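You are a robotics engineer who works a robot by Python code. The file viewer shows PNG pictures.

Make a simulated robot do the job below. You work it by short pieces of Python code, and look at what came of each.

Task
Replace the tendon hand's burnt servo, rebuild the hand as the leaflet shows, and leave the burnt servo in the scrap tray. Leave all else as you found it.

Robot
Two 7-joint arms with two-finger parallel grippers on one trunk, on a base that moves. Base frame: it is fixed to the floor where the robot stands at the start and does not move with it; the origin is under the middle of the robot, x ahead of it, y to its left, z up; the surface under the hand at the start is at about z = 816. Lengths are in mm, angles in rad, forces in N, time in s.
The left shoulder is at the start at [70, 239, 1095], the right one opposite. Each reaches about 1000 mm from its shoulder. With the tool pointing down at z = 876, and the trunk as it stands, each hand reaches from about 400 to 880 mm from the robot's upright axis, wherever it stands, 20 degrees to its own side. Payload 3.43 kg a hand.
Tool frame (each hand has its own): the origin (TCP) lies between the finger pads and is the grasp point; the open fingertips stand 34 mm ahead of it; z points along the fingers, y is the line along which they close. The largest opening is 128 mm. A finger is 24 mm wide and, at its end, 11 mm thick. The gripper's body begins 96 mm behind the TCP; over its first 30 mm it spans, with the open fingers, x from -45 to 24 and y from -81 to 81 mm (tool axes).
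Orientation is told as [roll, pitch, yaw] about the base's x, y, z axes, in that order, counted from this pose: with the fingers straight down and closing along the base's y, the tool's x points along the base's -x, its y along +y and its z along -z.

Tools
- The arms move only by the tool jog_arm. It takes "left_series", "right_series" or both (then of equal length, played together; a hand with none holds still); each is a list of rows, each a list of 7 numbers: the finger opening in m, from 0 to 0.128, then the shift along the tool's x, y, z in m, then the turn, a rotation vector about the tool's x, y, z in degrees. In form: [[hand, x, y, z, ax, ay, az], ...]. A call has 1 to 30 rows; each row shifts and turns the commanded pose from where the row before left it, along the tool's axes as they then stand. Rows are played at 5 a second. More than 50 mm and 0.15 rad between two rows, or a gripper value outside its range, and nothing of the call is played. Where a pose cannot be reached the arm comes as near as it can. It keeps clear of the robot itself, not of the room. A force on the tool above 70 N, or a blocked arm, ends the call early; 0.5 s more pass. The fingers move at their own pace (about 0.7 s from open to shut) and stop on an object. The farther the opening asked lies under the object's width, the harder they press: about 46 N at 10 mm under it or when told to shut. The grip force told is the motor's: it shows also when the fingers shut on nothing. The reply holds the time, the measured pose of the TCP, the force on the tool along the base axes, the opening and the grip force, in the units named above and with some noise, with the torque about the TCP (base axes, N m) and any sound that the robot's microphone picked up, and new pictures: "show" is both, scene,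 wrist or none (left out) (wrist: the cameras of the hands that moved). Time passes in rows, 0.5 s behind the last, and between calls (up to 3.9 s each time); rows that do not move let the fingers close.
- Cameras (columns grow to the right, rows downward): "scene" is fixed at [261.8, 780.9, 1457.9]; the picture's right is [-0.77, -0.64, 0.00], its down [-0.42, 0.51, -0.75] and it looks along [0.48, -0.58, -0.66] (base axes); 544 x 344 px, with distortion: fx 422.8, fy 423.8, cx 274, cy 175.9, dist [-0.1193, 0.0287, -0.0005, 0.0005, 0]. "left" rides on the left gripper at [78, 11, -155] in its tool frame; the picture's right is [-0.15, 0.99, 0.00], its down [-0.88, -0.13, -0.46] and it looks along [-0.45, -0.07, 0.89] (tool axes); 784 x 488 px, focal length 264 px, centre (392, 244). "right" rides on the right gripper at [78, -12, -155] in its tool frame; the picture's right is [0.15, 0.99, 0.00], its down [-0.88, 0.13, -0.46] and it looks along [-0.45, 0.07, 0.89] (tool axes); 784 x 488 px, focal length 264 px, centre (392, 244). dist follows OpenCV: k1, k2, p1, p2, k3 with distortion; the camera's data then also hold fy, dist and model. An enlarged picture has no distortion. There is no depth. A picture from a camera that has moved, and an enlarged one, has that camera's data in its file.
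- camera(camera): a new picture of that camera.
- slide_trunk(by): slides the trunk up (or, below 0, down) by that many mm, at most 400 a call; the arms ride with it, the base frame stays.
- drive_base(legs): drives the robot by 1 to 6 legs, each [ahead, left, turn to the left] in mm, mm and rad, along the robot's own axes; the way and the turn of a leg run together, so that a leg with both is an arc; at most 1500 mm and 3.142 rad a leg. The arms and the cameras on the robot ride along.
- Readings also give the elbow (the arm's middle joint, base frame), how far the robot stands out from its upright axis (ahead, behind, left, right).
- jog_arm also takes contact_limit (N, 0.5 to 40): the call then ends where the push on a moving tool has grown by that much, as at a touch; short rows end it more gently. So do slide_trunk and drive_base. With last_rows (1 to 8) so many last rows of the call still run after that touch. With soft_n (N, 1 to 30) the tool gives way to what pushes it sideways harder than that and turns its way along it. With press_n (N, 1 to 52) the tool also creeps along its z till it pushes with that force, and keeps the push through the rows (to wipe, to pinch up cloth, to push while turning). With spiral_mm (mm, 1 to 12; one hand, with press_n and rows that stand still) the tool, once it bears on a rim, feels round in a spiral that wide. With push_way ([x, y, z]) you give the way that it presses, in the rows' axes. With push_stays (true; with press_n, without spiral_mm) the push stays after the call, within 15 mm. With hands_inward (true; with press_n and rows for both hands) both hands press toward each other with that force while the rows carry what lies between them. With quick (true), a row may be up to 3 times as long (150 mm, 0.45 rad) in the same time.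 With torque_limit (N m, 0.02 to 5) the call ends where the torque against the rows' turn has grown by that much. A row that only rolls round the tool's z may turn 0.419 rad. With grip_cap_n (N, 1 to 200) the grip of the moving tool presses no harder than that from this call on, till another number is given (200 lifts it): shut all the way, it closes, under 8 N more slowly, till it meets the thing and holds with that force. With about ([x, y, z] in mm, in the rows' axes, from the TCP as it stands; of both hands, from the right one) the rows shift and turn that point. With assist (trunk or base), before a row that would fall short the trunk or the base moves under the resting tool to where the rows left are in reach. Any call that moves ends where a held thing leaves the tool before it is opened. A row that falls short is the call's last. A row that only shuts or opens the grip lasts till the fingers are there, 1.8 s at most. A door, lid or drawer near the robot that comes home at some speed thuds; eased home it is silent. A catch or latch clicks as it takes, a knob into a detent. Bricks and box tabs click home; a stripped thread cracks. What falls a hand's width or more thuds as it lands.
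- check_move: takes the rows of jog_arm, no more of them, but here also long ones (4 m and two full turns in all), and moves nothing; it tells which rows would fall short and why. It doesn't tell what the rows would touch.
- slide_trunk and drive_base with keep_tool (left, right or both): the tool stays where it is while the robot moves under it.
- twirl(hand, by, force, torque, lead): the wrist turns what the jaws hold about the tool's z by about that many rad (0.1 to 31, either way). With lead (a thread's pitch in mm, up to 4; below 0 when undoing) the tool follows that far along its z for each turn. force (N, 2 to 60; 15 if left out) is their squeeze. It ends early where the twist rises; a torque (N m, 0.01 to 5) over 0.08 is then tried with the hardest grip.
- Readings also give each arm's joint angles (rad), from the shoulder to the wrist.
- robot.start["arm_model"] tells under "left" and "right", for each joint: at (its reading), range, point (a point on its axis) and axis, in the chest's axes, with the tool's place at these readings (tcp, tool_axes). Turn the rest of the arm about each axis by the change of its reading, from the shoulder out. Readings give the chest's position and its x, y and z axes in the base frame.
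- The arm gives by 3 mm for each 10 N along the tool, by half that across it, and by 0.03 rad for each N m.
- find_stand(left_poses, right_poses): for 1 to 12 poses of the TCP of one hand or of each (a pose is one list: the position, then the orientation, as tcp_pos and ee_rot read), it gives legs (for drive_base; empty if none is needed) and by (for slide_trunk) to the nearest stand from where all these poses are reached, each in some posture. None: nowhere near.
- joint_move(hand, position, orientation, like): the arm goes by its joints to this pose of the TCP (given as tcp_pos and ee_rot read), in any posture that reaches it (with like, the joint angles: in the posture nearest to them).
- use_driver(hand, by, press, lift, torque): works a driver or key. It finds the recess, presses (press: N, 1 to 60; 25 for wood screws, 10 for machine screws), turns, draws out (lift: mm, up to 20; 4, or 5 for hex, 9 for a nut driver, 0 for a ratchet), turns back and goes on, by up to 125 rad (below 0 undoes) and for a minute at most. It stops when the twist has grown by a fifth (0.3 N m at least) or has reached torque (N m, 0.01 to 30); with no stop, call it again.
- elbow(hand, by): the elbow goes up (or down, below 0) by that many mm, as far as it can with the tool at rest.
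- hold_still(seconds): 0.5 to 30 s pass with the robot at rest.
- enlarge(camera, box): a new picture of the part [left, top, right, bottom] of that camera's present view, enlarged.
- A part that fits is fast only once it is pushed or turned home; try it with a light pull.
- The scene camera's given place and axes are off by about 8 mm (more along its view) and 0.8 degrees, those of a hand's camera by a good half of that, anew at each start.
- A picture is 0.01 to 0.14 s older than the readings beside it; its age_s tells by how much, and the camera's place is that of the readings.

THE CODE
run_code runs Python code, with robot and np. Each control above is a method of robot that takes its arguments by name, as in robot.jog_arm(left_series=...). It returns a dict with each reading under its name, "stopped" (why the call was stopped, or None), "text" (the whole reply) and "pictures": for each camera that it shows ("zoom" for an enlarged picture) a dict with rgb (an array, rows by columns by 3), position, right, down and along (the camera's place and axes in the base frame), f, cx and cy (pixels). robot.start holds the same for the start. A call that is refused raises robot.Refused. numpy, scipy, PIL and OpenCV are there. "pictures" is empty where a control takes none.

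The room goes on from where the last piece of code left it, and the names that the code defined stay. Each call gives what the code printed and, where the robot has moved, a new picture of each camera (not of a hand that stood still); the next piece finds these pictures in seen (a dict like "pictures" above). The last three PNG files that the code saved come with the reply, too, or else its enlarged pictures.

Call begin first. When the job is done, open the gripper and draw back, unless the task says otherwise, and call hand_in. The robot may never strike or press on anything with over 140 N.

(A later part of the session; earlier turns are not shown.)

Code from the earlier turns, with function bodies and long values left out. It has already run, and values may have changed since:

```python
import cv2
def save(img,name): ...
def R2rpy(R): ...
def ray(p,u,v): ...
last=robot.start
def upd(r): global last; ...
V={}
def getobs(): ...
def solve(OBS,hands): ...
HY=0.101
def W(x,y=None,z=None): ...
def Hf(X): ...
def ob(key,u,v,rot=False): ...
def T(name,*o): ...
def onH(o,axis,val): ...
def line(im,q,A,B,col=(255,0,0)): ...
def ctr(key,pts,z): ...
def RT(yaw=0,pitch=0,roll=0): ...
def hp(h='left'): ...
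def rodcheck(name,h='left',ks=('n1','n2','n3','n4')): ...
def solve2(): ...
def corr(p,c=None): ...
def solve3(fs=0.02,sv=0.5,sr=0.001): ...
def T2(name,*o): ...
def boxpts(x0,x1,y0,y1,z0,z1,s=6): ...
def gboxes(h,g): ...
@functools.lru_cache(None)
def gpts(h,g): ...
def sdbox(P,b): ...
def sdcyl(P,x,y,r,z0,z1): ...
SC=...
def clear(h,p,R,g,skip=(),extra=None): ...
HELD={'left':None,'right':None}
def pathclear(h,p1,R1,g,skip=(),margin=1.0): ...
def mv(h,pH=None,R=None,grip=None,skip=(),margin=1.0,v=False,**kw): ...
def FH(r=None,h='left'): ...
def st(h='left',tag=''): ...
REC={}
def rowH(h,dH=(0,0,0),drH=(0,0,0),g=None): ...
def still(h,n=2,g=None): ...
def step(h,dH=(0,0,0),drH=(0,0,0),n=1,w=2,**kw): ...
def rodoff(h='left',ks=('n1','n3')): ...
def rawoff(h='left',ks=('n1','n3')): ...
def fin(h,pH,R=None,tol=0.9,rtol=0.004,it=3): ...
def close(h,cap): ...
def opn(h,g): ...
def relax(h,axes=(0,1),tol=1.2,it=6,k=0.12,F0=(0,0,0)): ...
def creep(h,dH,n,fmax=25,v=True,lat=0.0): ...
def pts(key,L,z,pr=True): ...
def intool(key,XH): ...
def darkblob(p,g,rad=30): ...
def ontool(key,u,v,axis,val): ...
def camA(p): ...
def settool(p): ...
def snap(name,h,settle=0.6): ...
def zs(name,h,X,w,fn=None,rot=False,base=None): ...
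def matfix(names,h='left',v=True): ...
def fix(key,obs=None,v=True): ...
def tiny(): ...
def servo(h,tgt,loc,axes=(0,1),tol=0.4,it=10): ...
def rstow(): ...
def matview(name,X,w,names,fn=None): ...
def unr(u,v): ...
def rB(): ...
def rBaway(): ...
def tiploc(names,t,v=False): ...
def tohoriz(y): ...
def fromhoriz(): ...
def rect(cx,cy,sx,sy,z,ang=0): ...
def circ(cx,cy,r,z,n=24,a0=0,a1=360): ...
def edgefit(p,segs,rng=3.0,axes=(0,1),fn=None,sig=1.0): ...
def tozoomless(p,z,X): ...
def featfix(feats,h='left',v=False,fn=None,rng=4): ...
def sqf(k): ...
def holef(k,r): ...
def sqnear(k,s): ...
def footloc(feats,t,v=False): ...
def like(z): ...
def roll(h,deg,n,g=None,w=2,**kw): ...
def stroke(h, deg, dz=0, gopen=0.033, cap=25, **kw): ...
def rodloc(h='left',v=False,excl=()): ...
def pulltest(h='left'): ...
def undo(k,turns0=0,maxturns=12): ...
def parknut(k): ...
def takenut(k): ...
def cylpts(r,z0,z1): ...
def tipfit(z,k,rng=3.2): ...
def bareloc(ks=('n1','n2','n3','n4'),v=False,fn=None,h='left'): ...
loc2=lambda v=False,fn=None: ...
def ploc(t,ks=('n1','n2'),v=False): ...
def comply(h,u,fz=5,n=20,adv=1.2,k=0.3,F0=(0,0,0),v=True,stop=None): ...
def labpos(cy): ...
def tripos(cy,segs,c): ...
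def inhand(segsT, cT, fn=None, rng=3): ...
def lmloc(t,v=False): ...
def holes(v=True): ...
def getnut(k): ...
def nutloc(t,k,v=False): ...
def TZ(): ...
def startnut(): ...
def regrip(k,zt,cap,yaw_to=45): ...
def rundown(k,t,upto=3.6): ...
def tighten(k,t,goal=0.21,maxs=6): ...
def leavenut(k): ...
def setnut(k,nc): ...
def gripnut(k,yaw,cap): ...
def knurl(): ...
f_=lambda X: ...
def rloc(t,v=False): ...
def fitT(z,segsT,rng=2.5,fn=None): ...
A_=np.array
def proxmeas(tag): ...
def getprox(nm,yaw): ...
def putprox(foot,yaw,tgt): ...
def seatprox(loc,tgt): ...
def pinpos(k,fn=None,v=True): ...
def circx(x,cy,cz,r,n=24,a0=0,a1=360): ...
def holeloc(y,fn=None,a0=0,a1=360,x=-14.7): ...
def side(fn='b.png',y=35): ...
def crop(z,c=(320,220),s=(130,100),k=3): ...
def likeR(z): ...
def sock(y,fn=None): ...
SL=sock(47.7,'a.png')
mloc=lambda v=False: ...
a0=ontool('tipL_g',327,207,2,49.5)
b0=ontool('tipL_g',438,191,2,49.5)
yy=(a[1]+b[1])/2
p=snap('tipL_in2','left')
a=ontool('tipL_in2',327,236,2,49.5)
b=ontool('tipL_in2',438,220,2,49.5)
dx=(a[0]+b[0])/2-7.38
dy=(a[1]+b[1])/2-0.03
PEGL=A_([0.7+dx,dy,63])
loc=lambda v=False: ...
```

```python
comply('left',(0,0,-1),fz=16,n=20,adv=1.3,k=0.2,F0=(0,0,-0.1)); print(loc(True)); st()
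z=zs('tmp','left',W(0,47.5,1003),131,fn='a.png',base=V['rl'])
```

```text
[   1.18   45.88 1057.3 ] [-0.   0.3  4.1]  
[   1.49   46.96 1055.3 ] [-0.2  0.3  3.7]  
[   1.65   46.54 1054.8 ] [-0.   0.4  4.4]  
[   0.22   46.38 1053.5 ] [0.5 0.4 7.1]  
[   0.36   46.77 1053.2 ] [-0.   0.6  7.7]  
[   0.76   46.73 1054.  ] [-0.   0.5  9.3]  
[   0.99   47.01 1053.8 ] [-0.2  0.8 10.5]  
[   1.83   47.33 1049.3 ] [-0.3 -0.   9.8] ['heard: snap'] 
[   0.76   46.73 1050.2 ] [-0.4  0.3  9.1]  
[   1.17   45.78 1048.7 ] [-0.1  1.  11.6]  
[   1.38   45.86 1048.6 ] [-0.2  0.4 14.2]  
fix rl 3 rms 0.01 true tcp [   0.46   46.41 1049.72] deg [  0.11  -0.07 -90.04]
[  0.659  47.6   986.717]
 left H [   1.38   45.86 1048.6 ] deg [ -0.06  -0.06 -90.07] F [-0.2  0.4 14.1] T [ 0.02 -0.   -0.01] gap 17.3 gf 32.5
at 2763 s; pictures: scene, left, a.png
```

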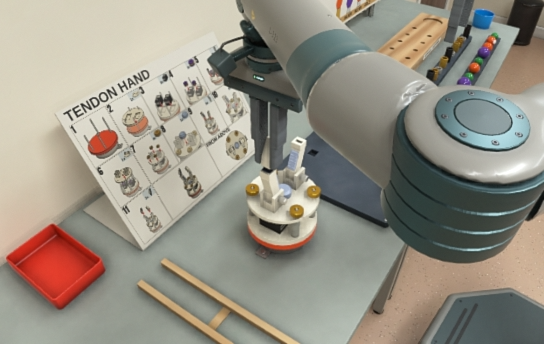

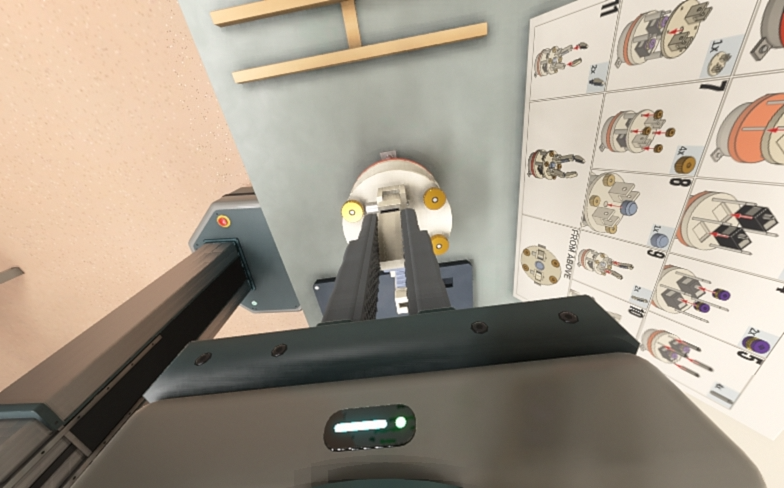

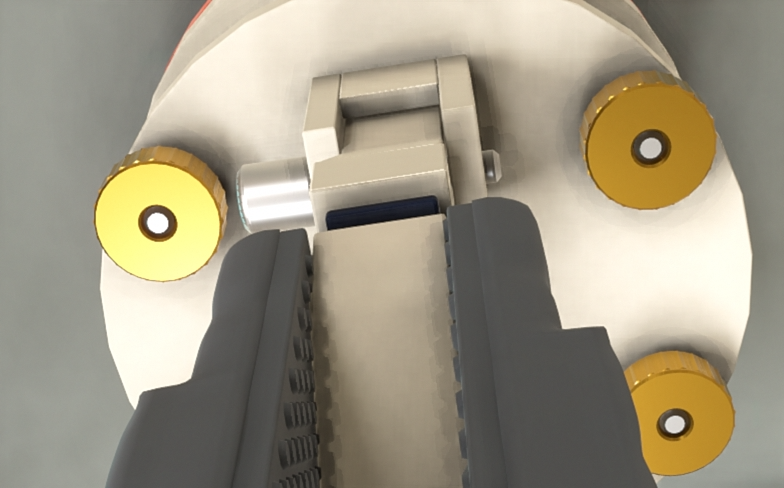

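```python
def tiprelease():
    relax('left',(0,1,2),tol=1.2,it=10,k=0.2,F0=(0,0,0.5))
    for i in range(6):
        step('left',(0,0,0.5),w=3); f=FH()
        if f[2]<-2.5: break
    print('pull',f,loc().round(2),[l for l in last['text'].split('\n') if 'heard' in l])
    comply('left',(0,0,-1),fz=7,n=10,adv=1.0,k=0.2,v=False); print('press',FH(),loc().round(2))
    relax('left',(0,1,2),tol=1.2,it=8,k=0.2,F0=(0,0,1.0))
    opn('left',0.036); HELD['left']=None; st()
    step('left',(0,0,55),n=3,w=3,contact_limit=4); st()
tiprelease()
SC['tipL']=('b',(-9,9,28,58,1000,1058))
rodloc(v=True); z=zs('tmp','left',W(0,40,1020),200,fn='a.png',base=V['rl'])
```

```text
relaxed 7 left H [   0.84   47.53 1049.5 ] deg [ -0.11  -0.29 -90.18] F [ 0.3 -0.5  0.8] T [-0.06 -0.    0.01] gap 17.3 gf 32.6  
pull [-0.7 -1.1 -4.3] [  0.8   48.19 988.01] []
press [-0.4  0.6  6.9] [  0.68  47.6  986.84]
relaxed 5 left H [   0.74   47.54 1050.4 ] deg [  0.06  -0.17 -90.13] F [-0.1 -0.5  1.8] T [-0.02 -0.03  0.02] gap 17.3 gf 33.1  
 left H [   0.16   47.7  1048.3 ] deg [ -0.06  -0.17 -90.13] F [ 0.1 -0.1 -0. ] T [ 0.    0.03 -0.01] gap 36.1 gf 0.0  
 left H [   1.39   49.98 1102.8 ] deg [ -0.06  -0.17 -90.13] F [-0.1 -0.4  0.1] T [ 0.02 -0.   -0.01] gap 36.1 gf 0.0  
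fix rl 2 rms 0.00 true tcp [   1.05   48.88 1102.64] deg [  0.04  -0.11 -90.1 ]
at 2788 s; pictures: scene, left, a.png
```

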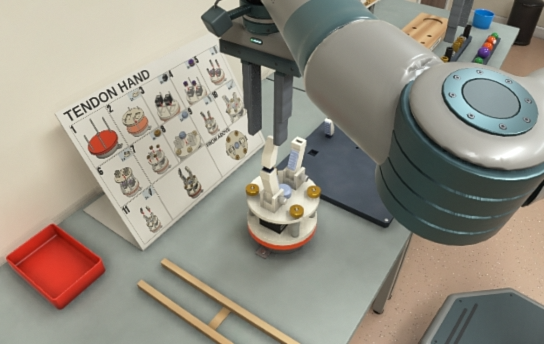

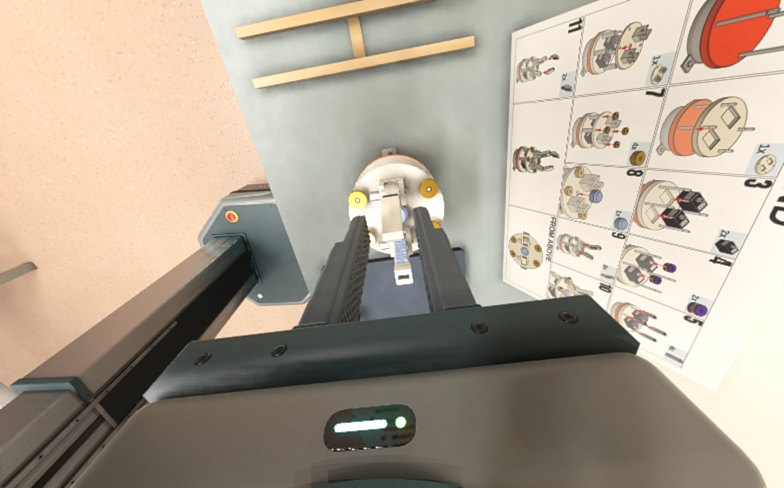

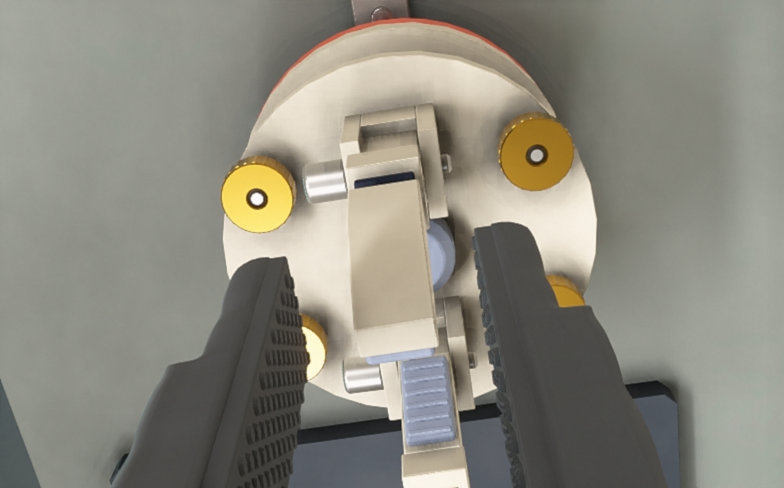

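```python
mv('left',(0,40,1125)); mv('left',(0,-70,1130),RT(-10)); mv('left',(0,-70,1120),RT(80)); mv('left',(0,-48,1085),RT(90),v=True); fin('left',(0,-47.5,1077),RT(90),rtol=0.003)
SR=sock(-48.3,'a.png'); print(last['left_joint angles'])
```

```text
left H [   0.11  -48.99 1086.3 ] deg [-0.4   0.17 89.95] F [-0.3 -0.9 -0.4] T [ 0.03  0.05 -0.02] gap 36.1 gf 0.1  
   clearance (51.6, 'proxR')
fix rl 2 rms 0.00 true tcp [  -0.84  -48.63 1077.11] deg [-0.16 -0.2  89.92]
14.4 6.6 [  0.3  -48.27 999.8 ] 3.64
15.6 7.8 [ -1.59 -47.61 999.8 ] 2.42
16.4 8.6 [  1.95 -47.19 999.8 ] 2.3
[1.44, 1.002, -1.323, 1.801, 1.527, -1.719, 2.457]
at 2798 s; pictures: scene, left, a.png
```

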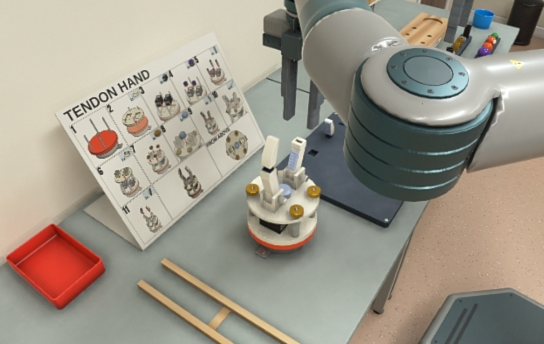

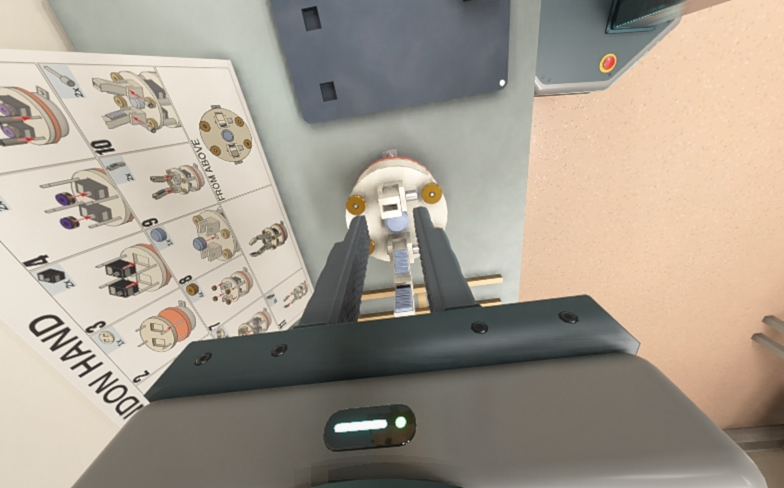

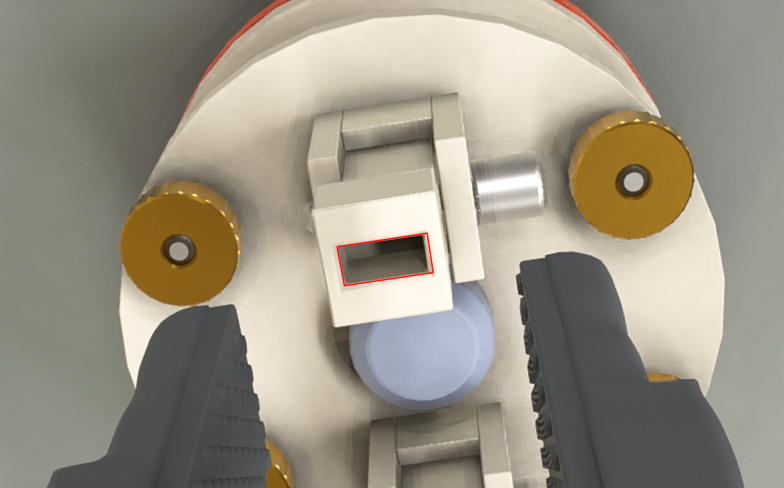

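```python
mv('left',(0,-60,1095)); mv('left',(60,-250,1040),RT(90)); mv('left',(71,-323.5,940),RT(90),v=True); fin('left',(71,-323.5,912),RT(90),rtol=0.003); st()
print(mloc(True)); z=zs('tmp','left',W(70,-326,850),160,fn='b.png',base=V['mf'])
mv('left',(71,-323.5,868),RT(90),contact_limit=3,skip=('tipRp',)); st()
servo('left',(70.1,-325.0,866.8),mloc,axes=(0,1,2),tol=0.6); print(mloc(True)); st()
z=zs('tipR_o2','left',V['mf']['tcp']+V['mf']['R']@A_([5,0,40]),131,fn='a.png',base=V['mf'])
```

```text
left H [  71.18 -319.64  937.9 ] deg [ 0.17  0.06 89.95] F [-0.2  0.1 -0.3] T [-0.02  0.    0.02] gap 36.1 gf 0.0  
   clearance (31.0, 'tipRp')
 left H [  70.8  -322.41  913.4 ] deg [-0.34 -0.29 90.47] F [ 0.1  0.2 -0.2] T [-0.02 -0.02  0.  ] gap 36.1 gf 0.0  
  feat (-10, -396, 816.8) [0.8  1.88 0.  ] q 5.11
  feat (-10, -326, 816.8) [0.86 1.58 0.  ] q 5.19
fix mf 2 rms 0.02 true tcp [  70.77 -325.16  914.23] deg [-0.26 -0.16 90.44]
[  70.772 -325.157  914.228]
 left H [  71.43 -326.1   867.8 ] deg [ 0.23  0.   89.95] F [-0.1  0.3  0.2] T [-0.02 -0.01  0.  ] gap 36.1 gf 0.0  
servo 1 [-0.33  0.22  0.11]
  feat (-10, -396, 816.8) [-0.16  0.5   0.  ] q 4.74
  feat (-10, -326, 816.8) [-0.37  0.62  0.  ] q 4.74
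fix mf 2 rms 0.02 true tcp [  70.43 -325.22  866.69] deg [ 0.26 -0.17 89.89]
[  70.435 -325.219  866.692]
 left H [  70.78 -323.62  865.1 ] deg [ 0.23  0.   89.95] F [ 0.1 -0.  -0. ] T [-0.02 -0.01  0.  ] gap 36.1 gf 0.0
at 2808 s; pictures: scene, left, b.png, a.png
```

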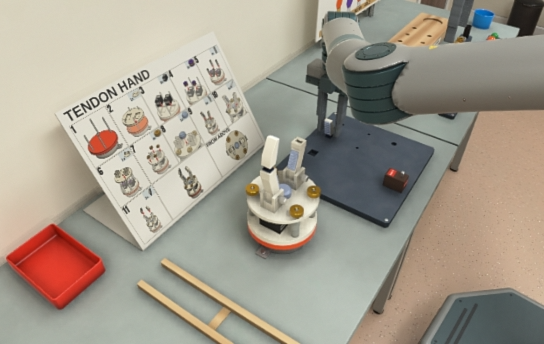

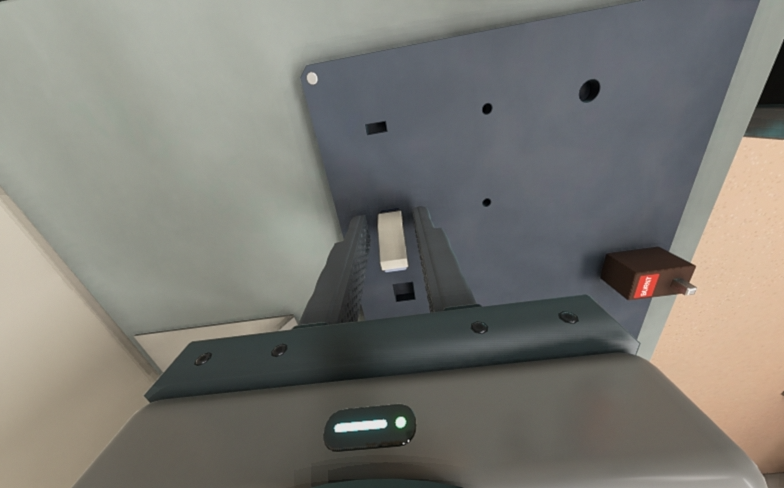

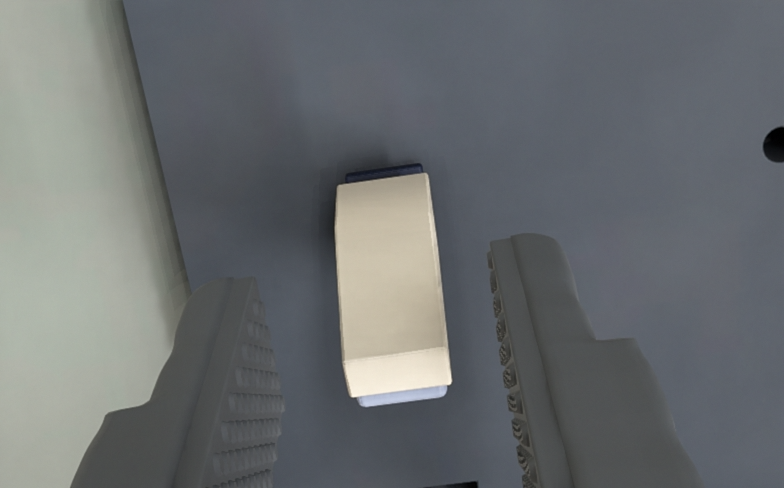

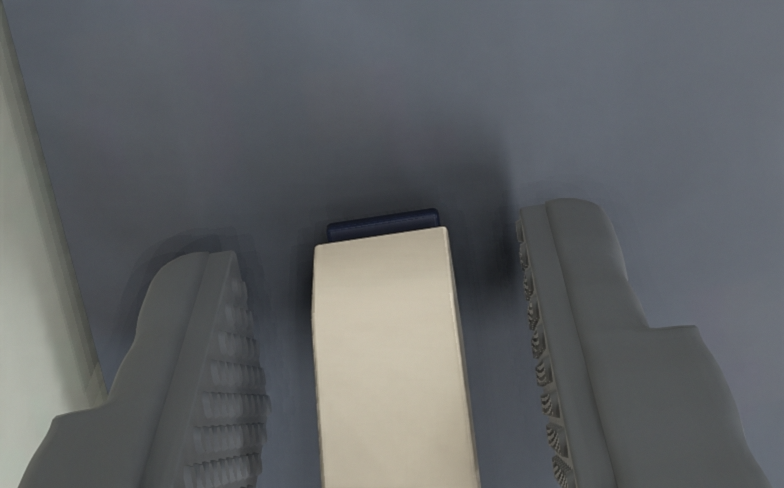

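```python
close('left',35); st(); relax('left',(0,1,2),tol=1.2,k=0.2); print(mloc(True)); p=V['mf']; print('slot bottom in tool',((W(70,-326,803.8)-p['tcp'])@p['R']).round(2))
creep('left',(0,0,3),6,fmax=8,lat=0.2,v=True); step('left',(0,0,25),w=3); st(); del SC['tipRp']
HELD['left']=boxpts(-16,12,-9,9,-8,64)
p=snap('tipR_in2','left'); z=zs('tipR_in2','left',p['tcp']+p['R']@A_([5,0,45]),131,fn='b.png',base=p)
```

```text
left H [  70.9  -323.43  865.1 ] deg [ 0.17  0.06 89.84] F [0.2 0.2 0.2] T [ 0.01  0.02 -0.01] gap 17.1 gf 31.4  
relaxed 0 left H [  70.9  -323.43  865.1 ] deg [ 0.17  0.06 89.84] F [0.2 0.2 0.2] T [ 0.01  0.02 -0.01] gap 17.1 gf 31.4  
  feat (-10, -396, 816.8) [0.5  0.95 0.  ] q 4.92
  feat (-10, -326, 816.8) [0.44 0.44 0.  ] q 5.06
fix mf 2 rms 0.02 true tcp [  70.61 -324.84  866.58] deg [ 0.17  0.2  89.95]
[  70.612 -324.843  866.584]
slot bottom in tool [ 0.94  0.42 62.79]
[  70.28 -323.57  866.7 ] [ 0.2  1.2 -0.4] 17.1  
[  70.64 -323.    870.1 ] [-0.   1.3 -0.6] 17.1  
[  70.58 -323.6   874.  ] [ 0.   2.2 -0.4] 17.1  
[  71.51 -323.29  875.8 ] [ 0.1  1.  -0.4] 17.1  
[  70.87 -323.73  878.4 ] [-0.3  0.1 -0.3] 17.1  
[  69.31 -323.17  882.2 ] [ 0.   0.2 -0. ] 17.1  
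 left H [  70.71 -322.3   908.4 ] deg [ 0.11  0.11 89.95] F [-0.3  0.3  0.1] T [-0.   -0.01  0.01] gap 17.1 gf 31.1
at 2817 s; pictures: scene, left, b.png
```

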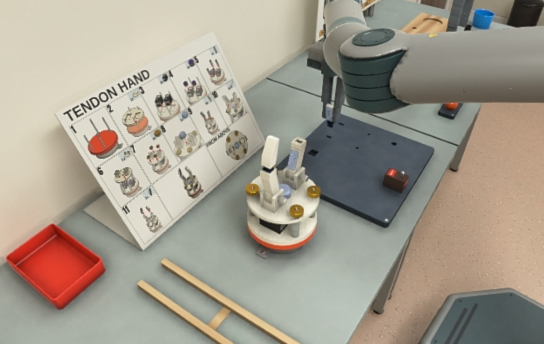

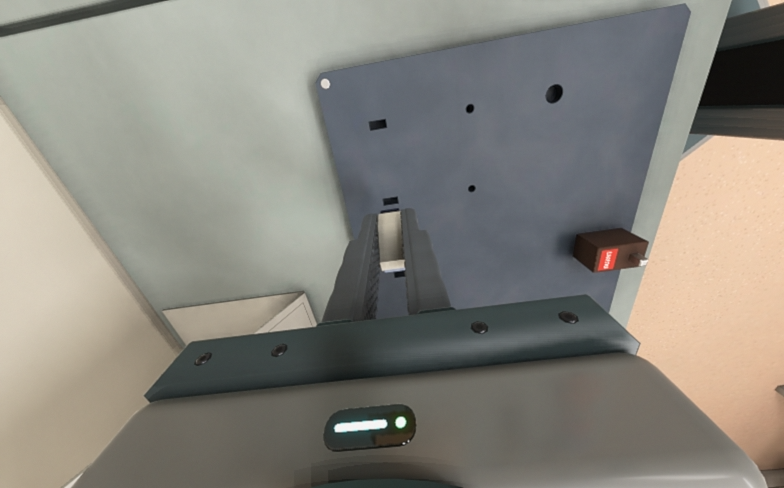

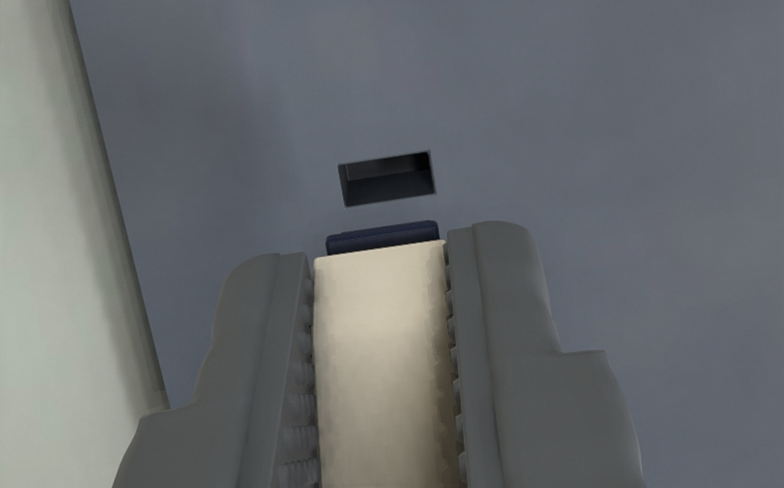

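```python
PEGR=A_([1.15,0.1,63])
mv('left',(70,-323,1000)); mv('left',(40,-200,1090)); mv('left',(0,-47,1095),RT(90),v=True); fin('left',(0,-47,1075),RT(90),rtol=0.003)
loc=lambda v=False: rloc(PEGR,v)
servo('left',SR,loc,tol=0.7); print(loc(True))
step('left',(0,0,1002.3-loc()[2]),w=3,contact_limit=2)
servo('left',SR,loc,tol=0.35); print(loc(True)); z=zs('tmp','left',W(0,-48,1003),131,fn='a.png',base=V['rl'])
```

```text
left H [  -1.48  -48.73 1096.4 ] deg [ 0.17  0.17 89.78] F [-0.2  1.   0.5] T [ 0.02 -0.03 -0.01] gap 17.1 gf 31.6  
   clearance (30.3, 'proxR')
servo 1 [ 0.23 -0.27 -0.  ]
fix rl 3 rms 0.01 true tcp [  -0.04  -46.93 1074.18] deg [-0.19 -0.08 90.33]
[   0.077  -47.996 1011.177]
servo 0 [ 0.09 -0.23 -0.  ]
fix rl 3 rms 0.01 true tcp [   0.13  -47.01 1066.04] deg [-0.15 -0.12 90.35]
[   0.201  -48.032 1003.041]
at 2827 s; pictures: scene, left, a.png
```

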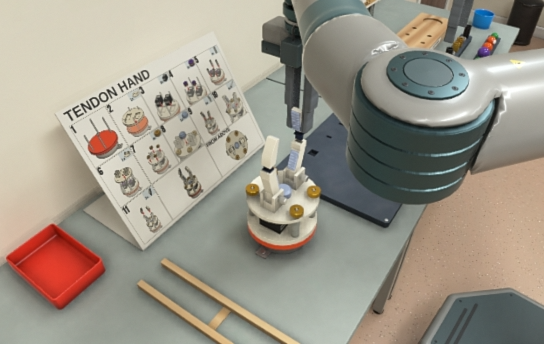

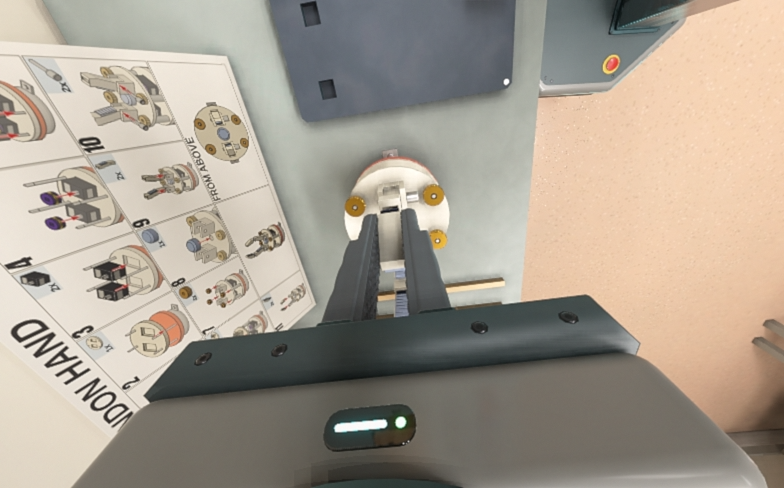

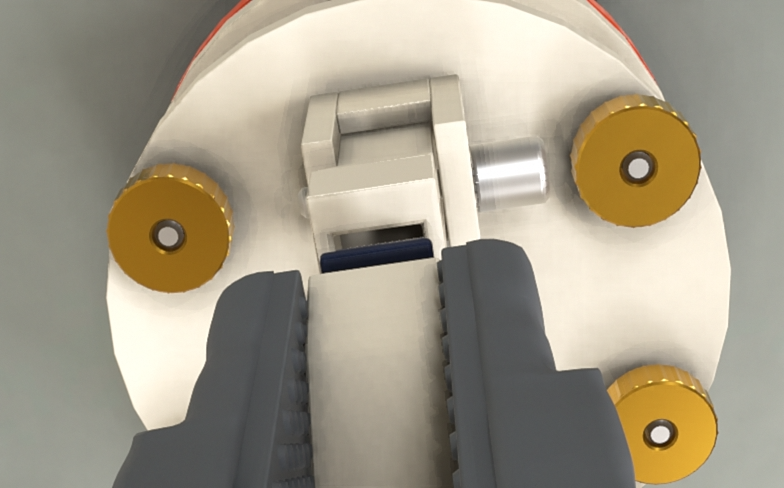

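```python
step('left',(0,-0.2,-1),drH=(0,0,-0.3),w=2)
comply('left',(0,0,-1),fz=3.5,n=12,adv=1.3,F0=(0,0,-0.1)); l=loc(True); print(l)
if l[2]<997:
    comply('left',(0,0,-1),fz=16,n=20,adv=1.3,k=0.2,F0=(0,0,-0.1)); print(loc(True)); st()
z=zs('tmp','left',W(0,-48,1003),131,fn='a.png',base=V['rl'])
```

```text
[   0.93  -46.76 1065.  ] [-0.1  0.   0.2]  
[   0.53  -44.81 1062.4 ] [-0.2 -0.7 -0.4]  
[   0.89  -46.26 1062.  ] [-0.  -0.4 -0.1]  
[   1.75  -45.64 1060.  ] [-0.  -0.3  0.4]  
[   1.92  -46.96 1059.9 ] [-0.3  0.   0.8]  
[   1.74  -46.74 1059.5 ] [ 0.2 -0.1  1.5]  
[   0.53  -46.82 1059.1 ] [ 0.1 -0.1  2.6]  
[   0.24  -46.69 1059.  ] [ 0.4 -0.7  2.5]  
fix rl 3 rms 0.00 true tcp [  -0.08  -46.6  1059.28] deg [-0.13  0.01 89.83]
[ -0.042 -47.757 996.28 ]
[   0.77  -46.45 1057.7 ] [ 0.5 -0.7  3.6]  
[   1.11  -46.98 1057.3 ] [ 0.4 -0.1  3.3]  
[   0.96  -45.56 1055.5 ] [ 0.4 -0.6  3.3]  
[   0.87  -47.36 1054.8 ] [-0.  -0.7  5.5]  
[   0.89  -47.16 1054.7 ] [-0.4 -0.3  6.2]  
[   1.18  -47.29 1054.6 ] [-0.2 -0.6  7.7]  
[   1.09  -47.18 1054.1 ] [-0.7 -0.5  9.9]  
[   0.33  -47.81 1052.9 ] [-0.9 -0.6 10.4]  
[   1.93  -47.87 1051.2 ] [-0.5 -0.3 10.2] ['heard: snap'] 
[   1.1   -47.08 1049.2 ] [ 0.1 -0.4  9.1]  
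[   0.99  -47.17 1049.1 ] [ 0.  -0.1 10.4]  
[   1.31  -47.   1049.1 ] [-0.4 -0.4 13.3]  
[   1.17  -47.39 1049.1 ] [-0.3 -0.1 16.8]  
fix rl 3 rms 0.02 true tcp [   0.19  -48.38 1049.81] deg [-0.39 -0.25 89.82]
[  0.513 -49.25  986.806]
 left H [   1.17  -47.39 1049.1 ] deg [-0.29 -0.17 89.84] F [-0.3 -0.1 16.7] T [ 0.04  0.08 -0.02] gap 17.1 gf 31.6
at 2842 s; pictures: scene, left, a.png
```

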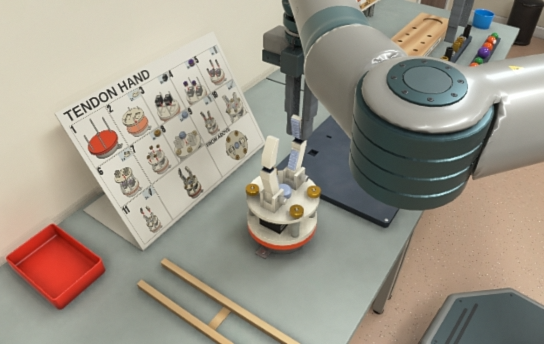

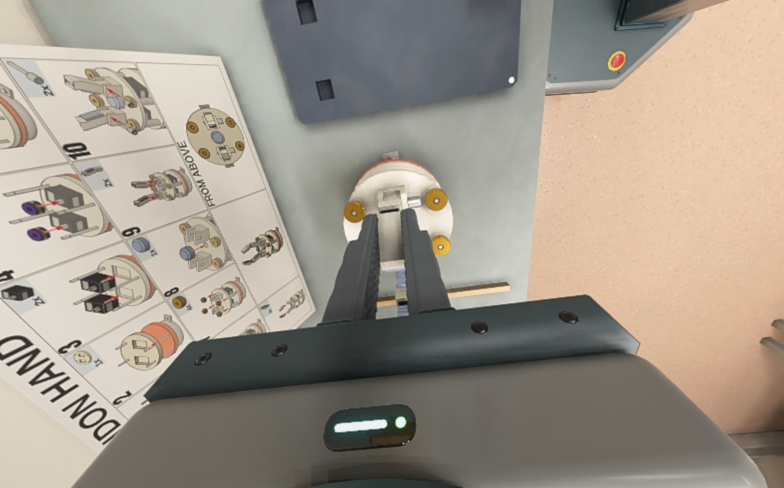

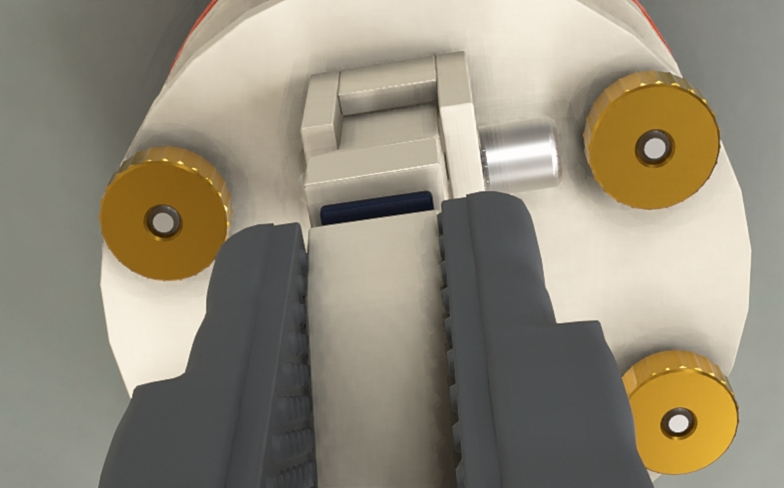

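```python
tiprelease()
SC['tipR']=('b',(-9,9,-58,-28,1000,1058))
rodloc(v=True); z=zs('tmp','left',W(0,-40,1020),200,fn='a.png',base=V['rl'])
pb=REC['burnt_park']; print(pb); print(Hf(pb[0][0]) if isinstance(pb[0],tuple) else Hf(pb[0]))
save(V['servo_g']['rgb'],'b.png')
```

```text
relaxed 7 left H [   1.15  -45.68 1050.9 ] deg [-0.06 -0.23 89.84] F [0.2 0.2 0.6] T [ 0.02 -0.   -0.02] gap 17.1 gf 31.5  
pull [-1.4  0.5 -5.2] [  1.06 -48.26 988.38] []
press [0.4 0.2 6.4] [ -0.14 -49.09 987.14]
relaxed 6 left H [   0.15  -46.58 1050.4 ] deg [-0.34  0.29 89.9 ] F [0.8 0.1 0.5] T [ 0.02 -0.02 -0.03] gap 17.1 gf 30.9  
 left H [   0.33  -45.8  1048.8 ] deg [-0.34  0.29 89.9 ] F [ 0.1 -0.   0. ] T [-0.01  0.01  0.01] gap 36.3 gf 0.1  
 left H [   3.13  -46.89 1103.7 ] deg [-0.34  0.29 89.9 ] F [-0.4  0.5 -0.1] T [-0.03 -0.03  0.01] gap 36.3 gf 0.2  
fix rl 2 rms 0.01 true tcp [   2.74  -48.52 1104.9 ] deg [-0.18  0.26 89.82]
[-138.82 -244.58  864.8 ]
[-786.192 -382.932 -138.82 ]
at 2869 s; pictures: scene, left, a.png, b.png
```

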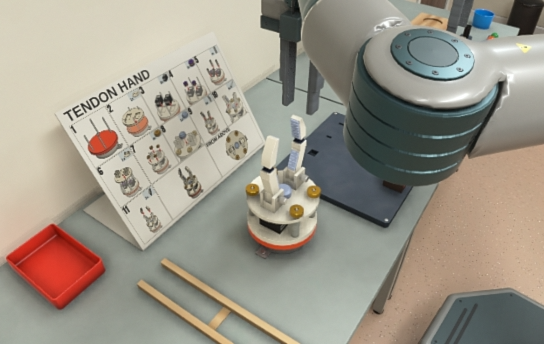

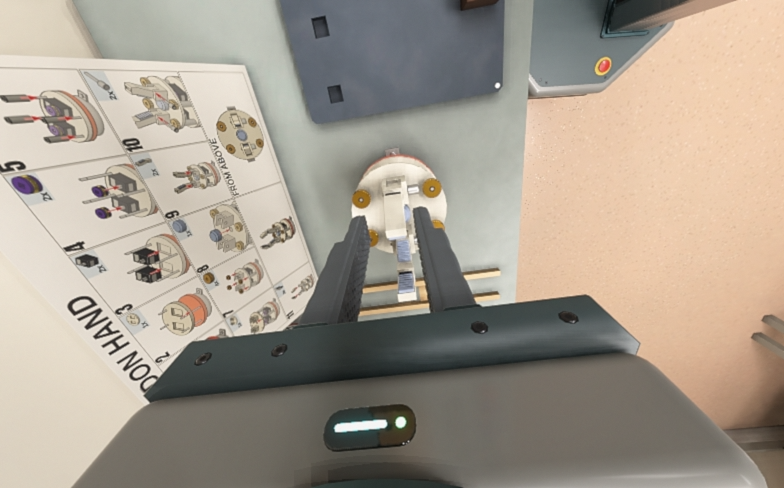

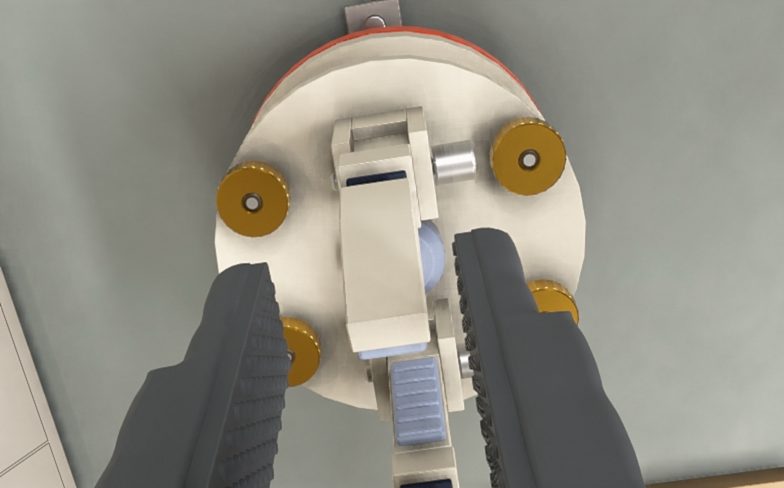

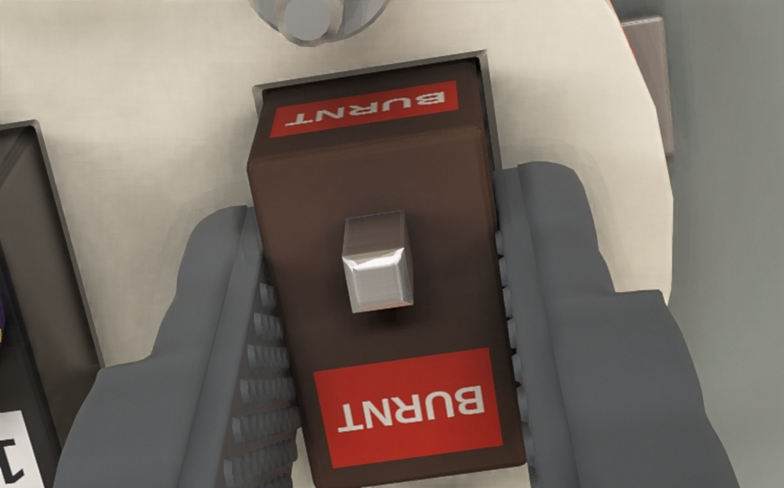

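```python
for k in ['tips0','ref_low','s1','s1a','s1b','s2a','s2b','s3a','s3b','top1','top1z','pinR_o']:
    p=V[k]; print(k,p.get('hand'),Hf(p['tcp']).round(1),np.degrees(R2rpy(p['R'])-[0,0,HY]).round(1),round(p['f']))
def mont(keys,fn,s=0.5):
    ims=[cv2.resize(V[k]['rgb'],None,fx=s,fy=s,interpolation=cv2.INTER_AREA) for k in keys]
    while len(ims)%3: ims.append(np.zeros_like(ims[0]))
    save(np.vstack([np.hstack(ims[i:i+3]) for i in range(0,len(ims),3)]),fn)
mont(['tips0','ref_low','s1a','s1b','s2a','s2b','s3a','s3b','top1z'],'a.png')
```

```text
tips0 right [-169.  -147.4 1011.7] [ -0.2 -65.   35.3] 1368
ref_low right [-169.  -147.4 1011.7] [ -0.2 -65.   35.3] 1577
s1 left [-122.   -33.8 1116.1] [  0.8 -26.6  -0.4] 264
s1a left [-122.   -33.8 1116.1] [  0.8 -26.6  -0.4] 1377
s1b left [-122.   -33.8 1116.1] [  0.8 -26.6  -0.4] 1028
s2a right [-112.7  -95.7  951.7] [  0.2 -68.6  39.7] 1213
s2b right [-112.7  -95.7  951.7] [  0.2 -68.6  39.7] 1028
s3a right [ -29.5 -157.1  952.1] [ -0.1 -68.7  77.3] 1213
s3b right [ -29.5 -157.1  952.1] [ -0.1 -68.7  77.3] 1033
top1 left [  57.    -5.9 1156.3] [0.4 0.1 0. ] 264
top1z left [  57.    -5.9 1156.3] [0.4 0.1 0. ] 1475
pinR_o right [ -47.4 -232.3 1009.1] [  0.4 -62.2  77.8] 1568
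at 2869 s; pictures: a.png
```

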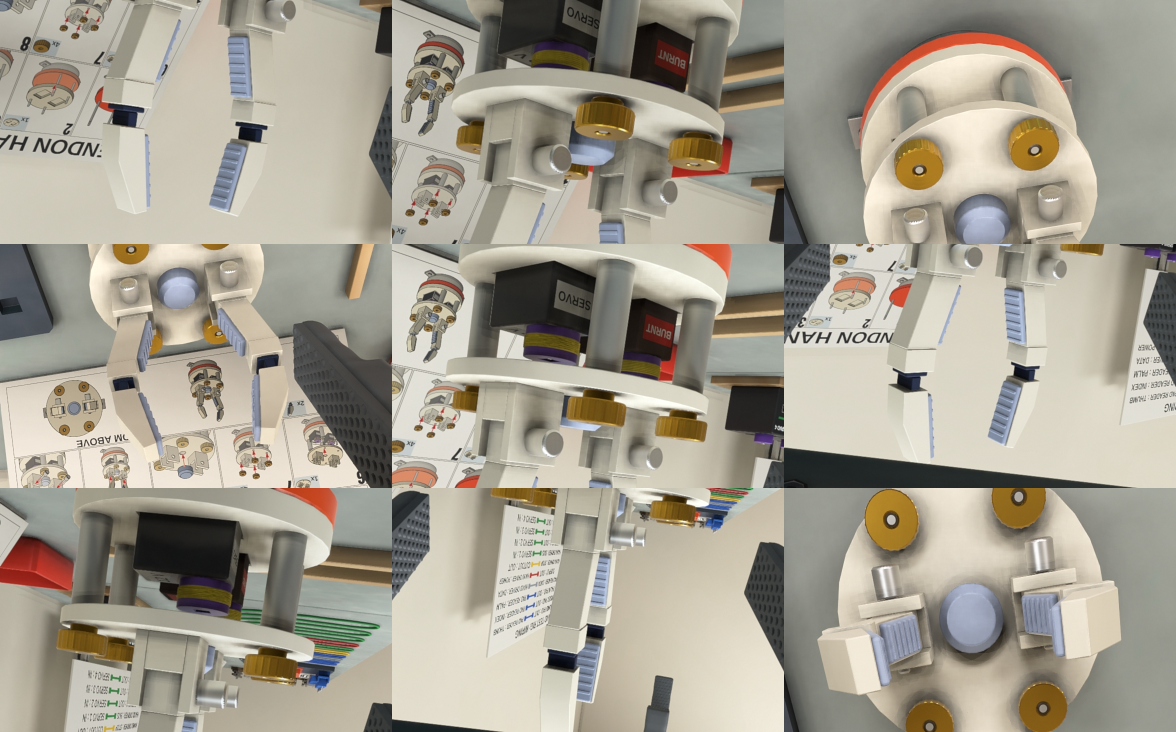

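```python
mv('left',(0,-46,1150)); mv('left',(57,-6,1156),RT(0,0),grip=0.1,v=True)
def again(k,h):
    o=V[k]; c=onH((k,392,244),2,940) if k=='top1z' else None
    a,d=ray(corr(o),392,244); X=a+d/np.linalg.norm(d)*np.linalg.norm(W(0,0,950)-a)
    z=zs(k+'_now',h,X,784*264/o['f']); return np.hstack([o['rgb'],z['rgb']])
upd(robot.hold_still(seconds=0.5))
save(again('top1z','left'),'a.png')
mv('left',(0,120,1160),RT(0,0),v=True); print(last['left_elbow'] if 'left_elbow' in last else [k for k in last if 'elbow' in k])
mv('right',(-130,-450,1080),RT(30,-25)); mv('right',(-169,-200,1030),RT(35,-60)); mv('right',(-169,-147.4,1011.7),RT(35.3,-65),v=True)
upd(robot.hold_still(seconds=0.5))
save(again('tips0','right'),'b.png'); save(again('ref_low','right'),'c.png')
```

```text
left H [  58.57   -6.67 1155.4 ] deg [ 0.23  0.4  -0.23] F [0.4 0.3 0.2] T [ 0.05 -0.01 -0.02] gap 100.3 gf 0.1  
   clearance (61.7, 'tipL')
 left H [  -0.57  121.85 1160.8 ] deg [ 0.   -0.06 -0.17] F [-0.3  0.6 -0.5] T [ 0.01 -0.02  0.01] gap 100.3 gf 0.0  
   clearance (66.4, 'tipL')
[275.7, 528.1, 1308.3]
 right H [-166.49 -147.6  1012.1 ] deg [  0.   -64.86  35.52] F [ 0.1 -0.2  0.1] T [ 0.02 -0.    0.01] gap 127.9 gf 0.0  
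   clearance (128.1, 'burntp')
at 2881 s; pictures: scene, right, left, a.png, b.png, c.png
```

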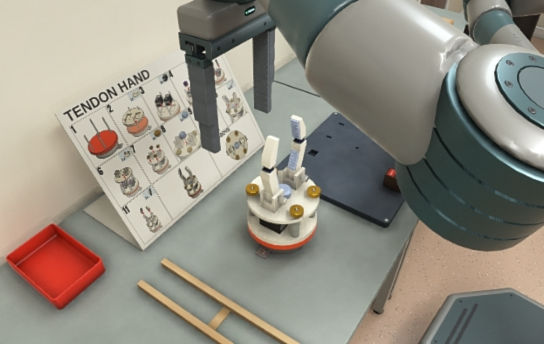

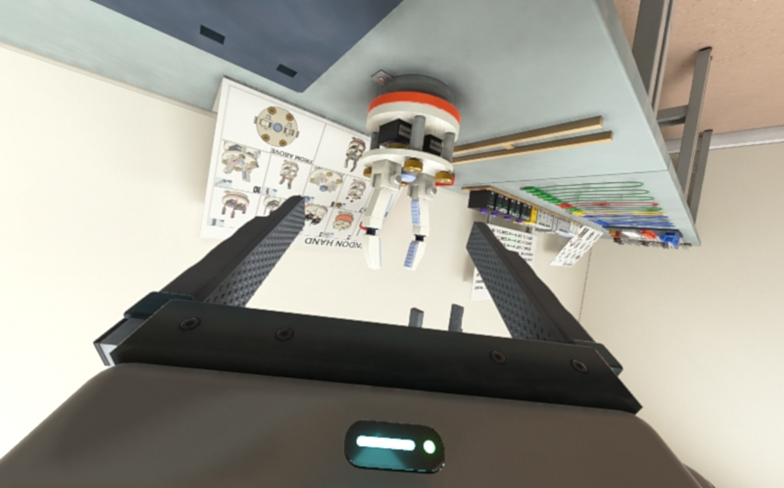

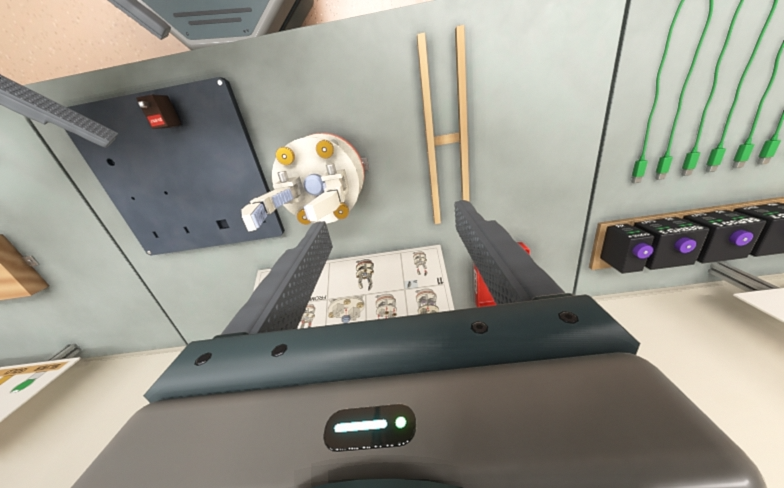

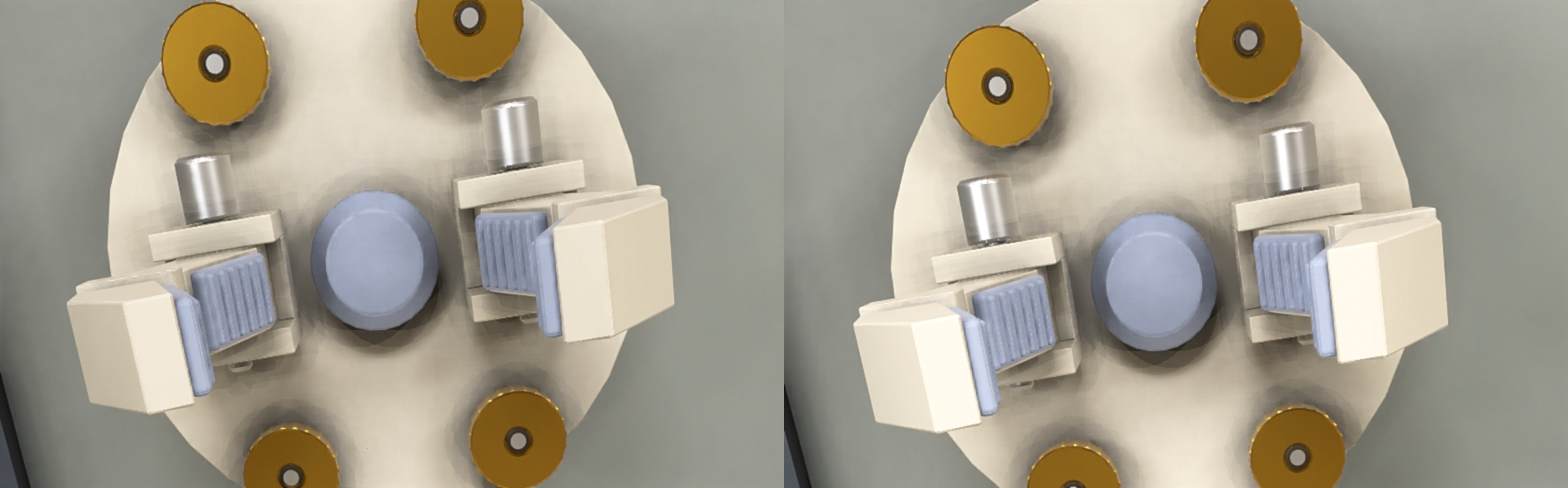

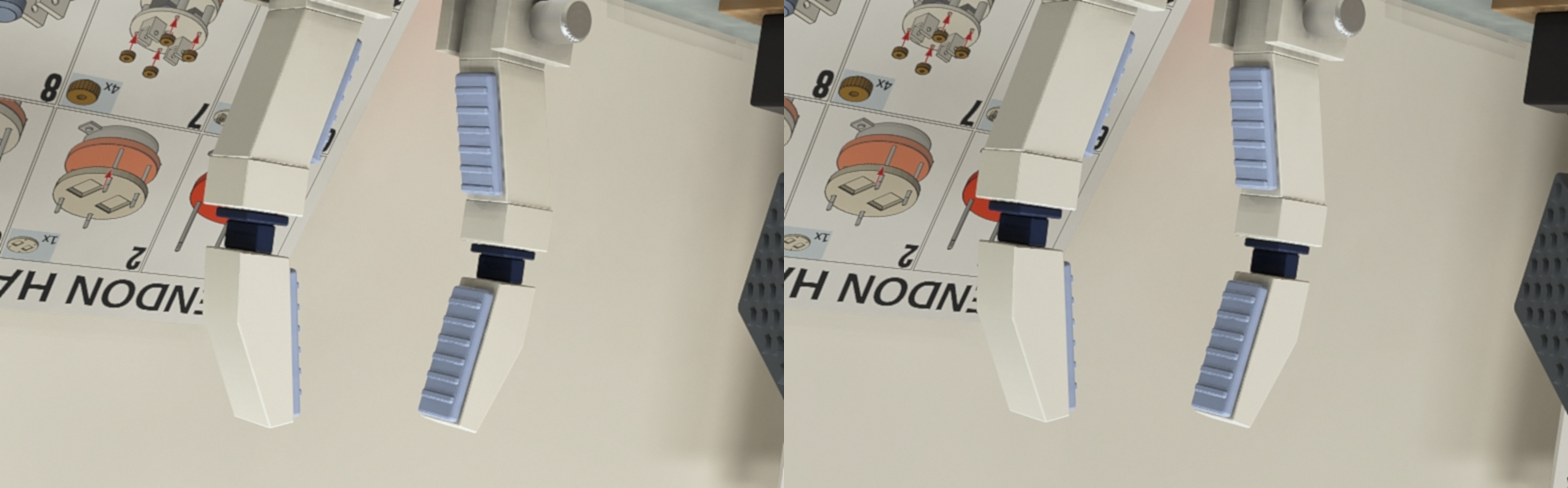

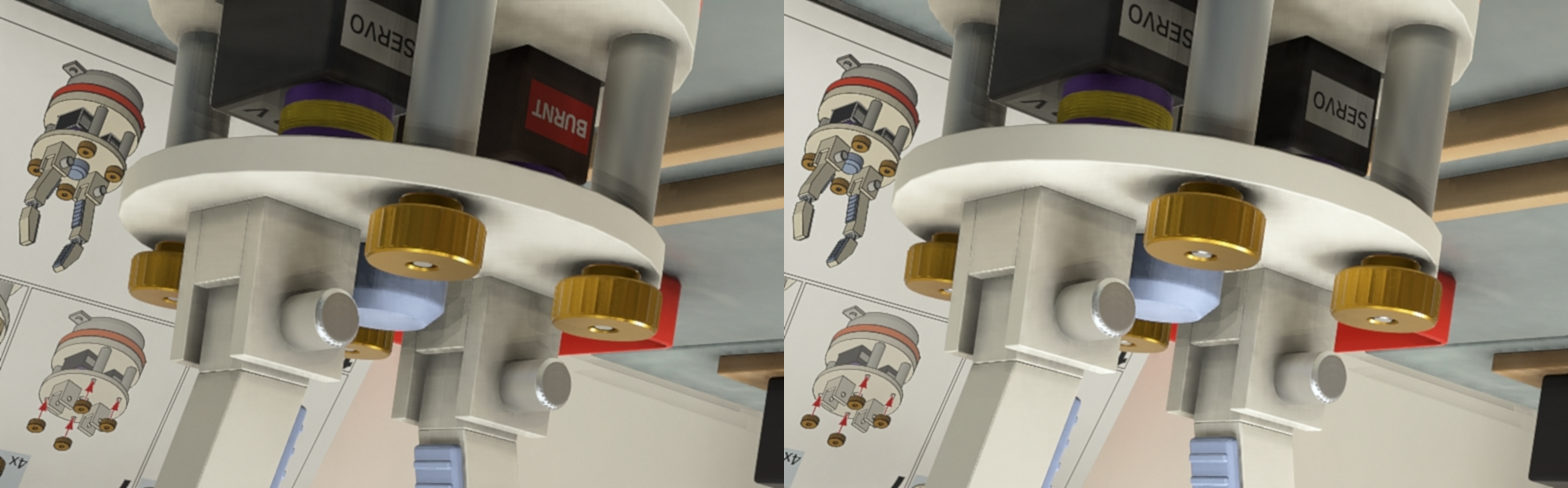

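```python
mv('right',(-169,-200,1030),RT(35,-60)); mv('right',(-130,-450,1080),RT(30,-25)); mv('right',(-100,-700,1130),RT(0,0))
print(last['text'])
mv('left',(60,230,1160),RT(0,-20),v=True)
p=snap('tr','left'); z=zs('trz','left',W(295,344,810),300,fn='a.png',base=p)
print(last['left_elbow'])
```

```text
t: 2886.3
left_tcp_pos: [592.8, 441.1, 1159.0]
left_ee_rot: [0.001, 0.001, 0.098]
left_contact_force: [-1.2, -0.5, 0.2]
left_wrist_torque: [-0.01, -0.01, -0.01]
left_finger_gap: 100.3
left_finger_force: 0.1
left_joint angles: [1.517, 1.196, -1.227, 1.58, 1.55, -1.864, 0.476]
left_elbow: [274.5, 529.2, 1304.8]
right_tcp_pos: [576.2, -387.6, 1131.9]
right_ee_rot: [-0.005, -0.004, 0.094]
right_contact_force: [-0.1, -0.1, -0.2]
right_wrist_torque: [0.01, 0.02, -0.04]
right_finger_gap: 127.9
right_finger_force: 0.1
right_joint angles: [1.806, 0.92, -1.698, 1.951, 1.717, -1.574, 0.929]
right_elbow: [368.1, -658.8, 1362.2]
right joints allow a turn about the tool's z of: [2.094, -3.84]
trunk travel left (down, up): [-778.0, 162.0]
robot x, y, heading: [20.8, -97.2, 0.001]
stands out: [624.0, 299.0, 701.0, 635.0]
chest position: [25.0, -98.0, 1299.9]
chest axes: [[1.0, -0.0005, -0.0037], [0.0005, 1.0, -0.0006], [0.0037, 0.0006, 1.0]]
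 left H [  54.72  230.02 1160.6 ] deg [ -0.34 -19.82   0.29] F [ 0.1 -0.1 -0.3] T [-0.   -0.01 -0.02] gap 100.3 gf 0.1  
   clearance (67.7, 'tipL')
[226.6, 548.9, 1293.2]
at 2889 s; pictures: scene, right, left, a.png
```

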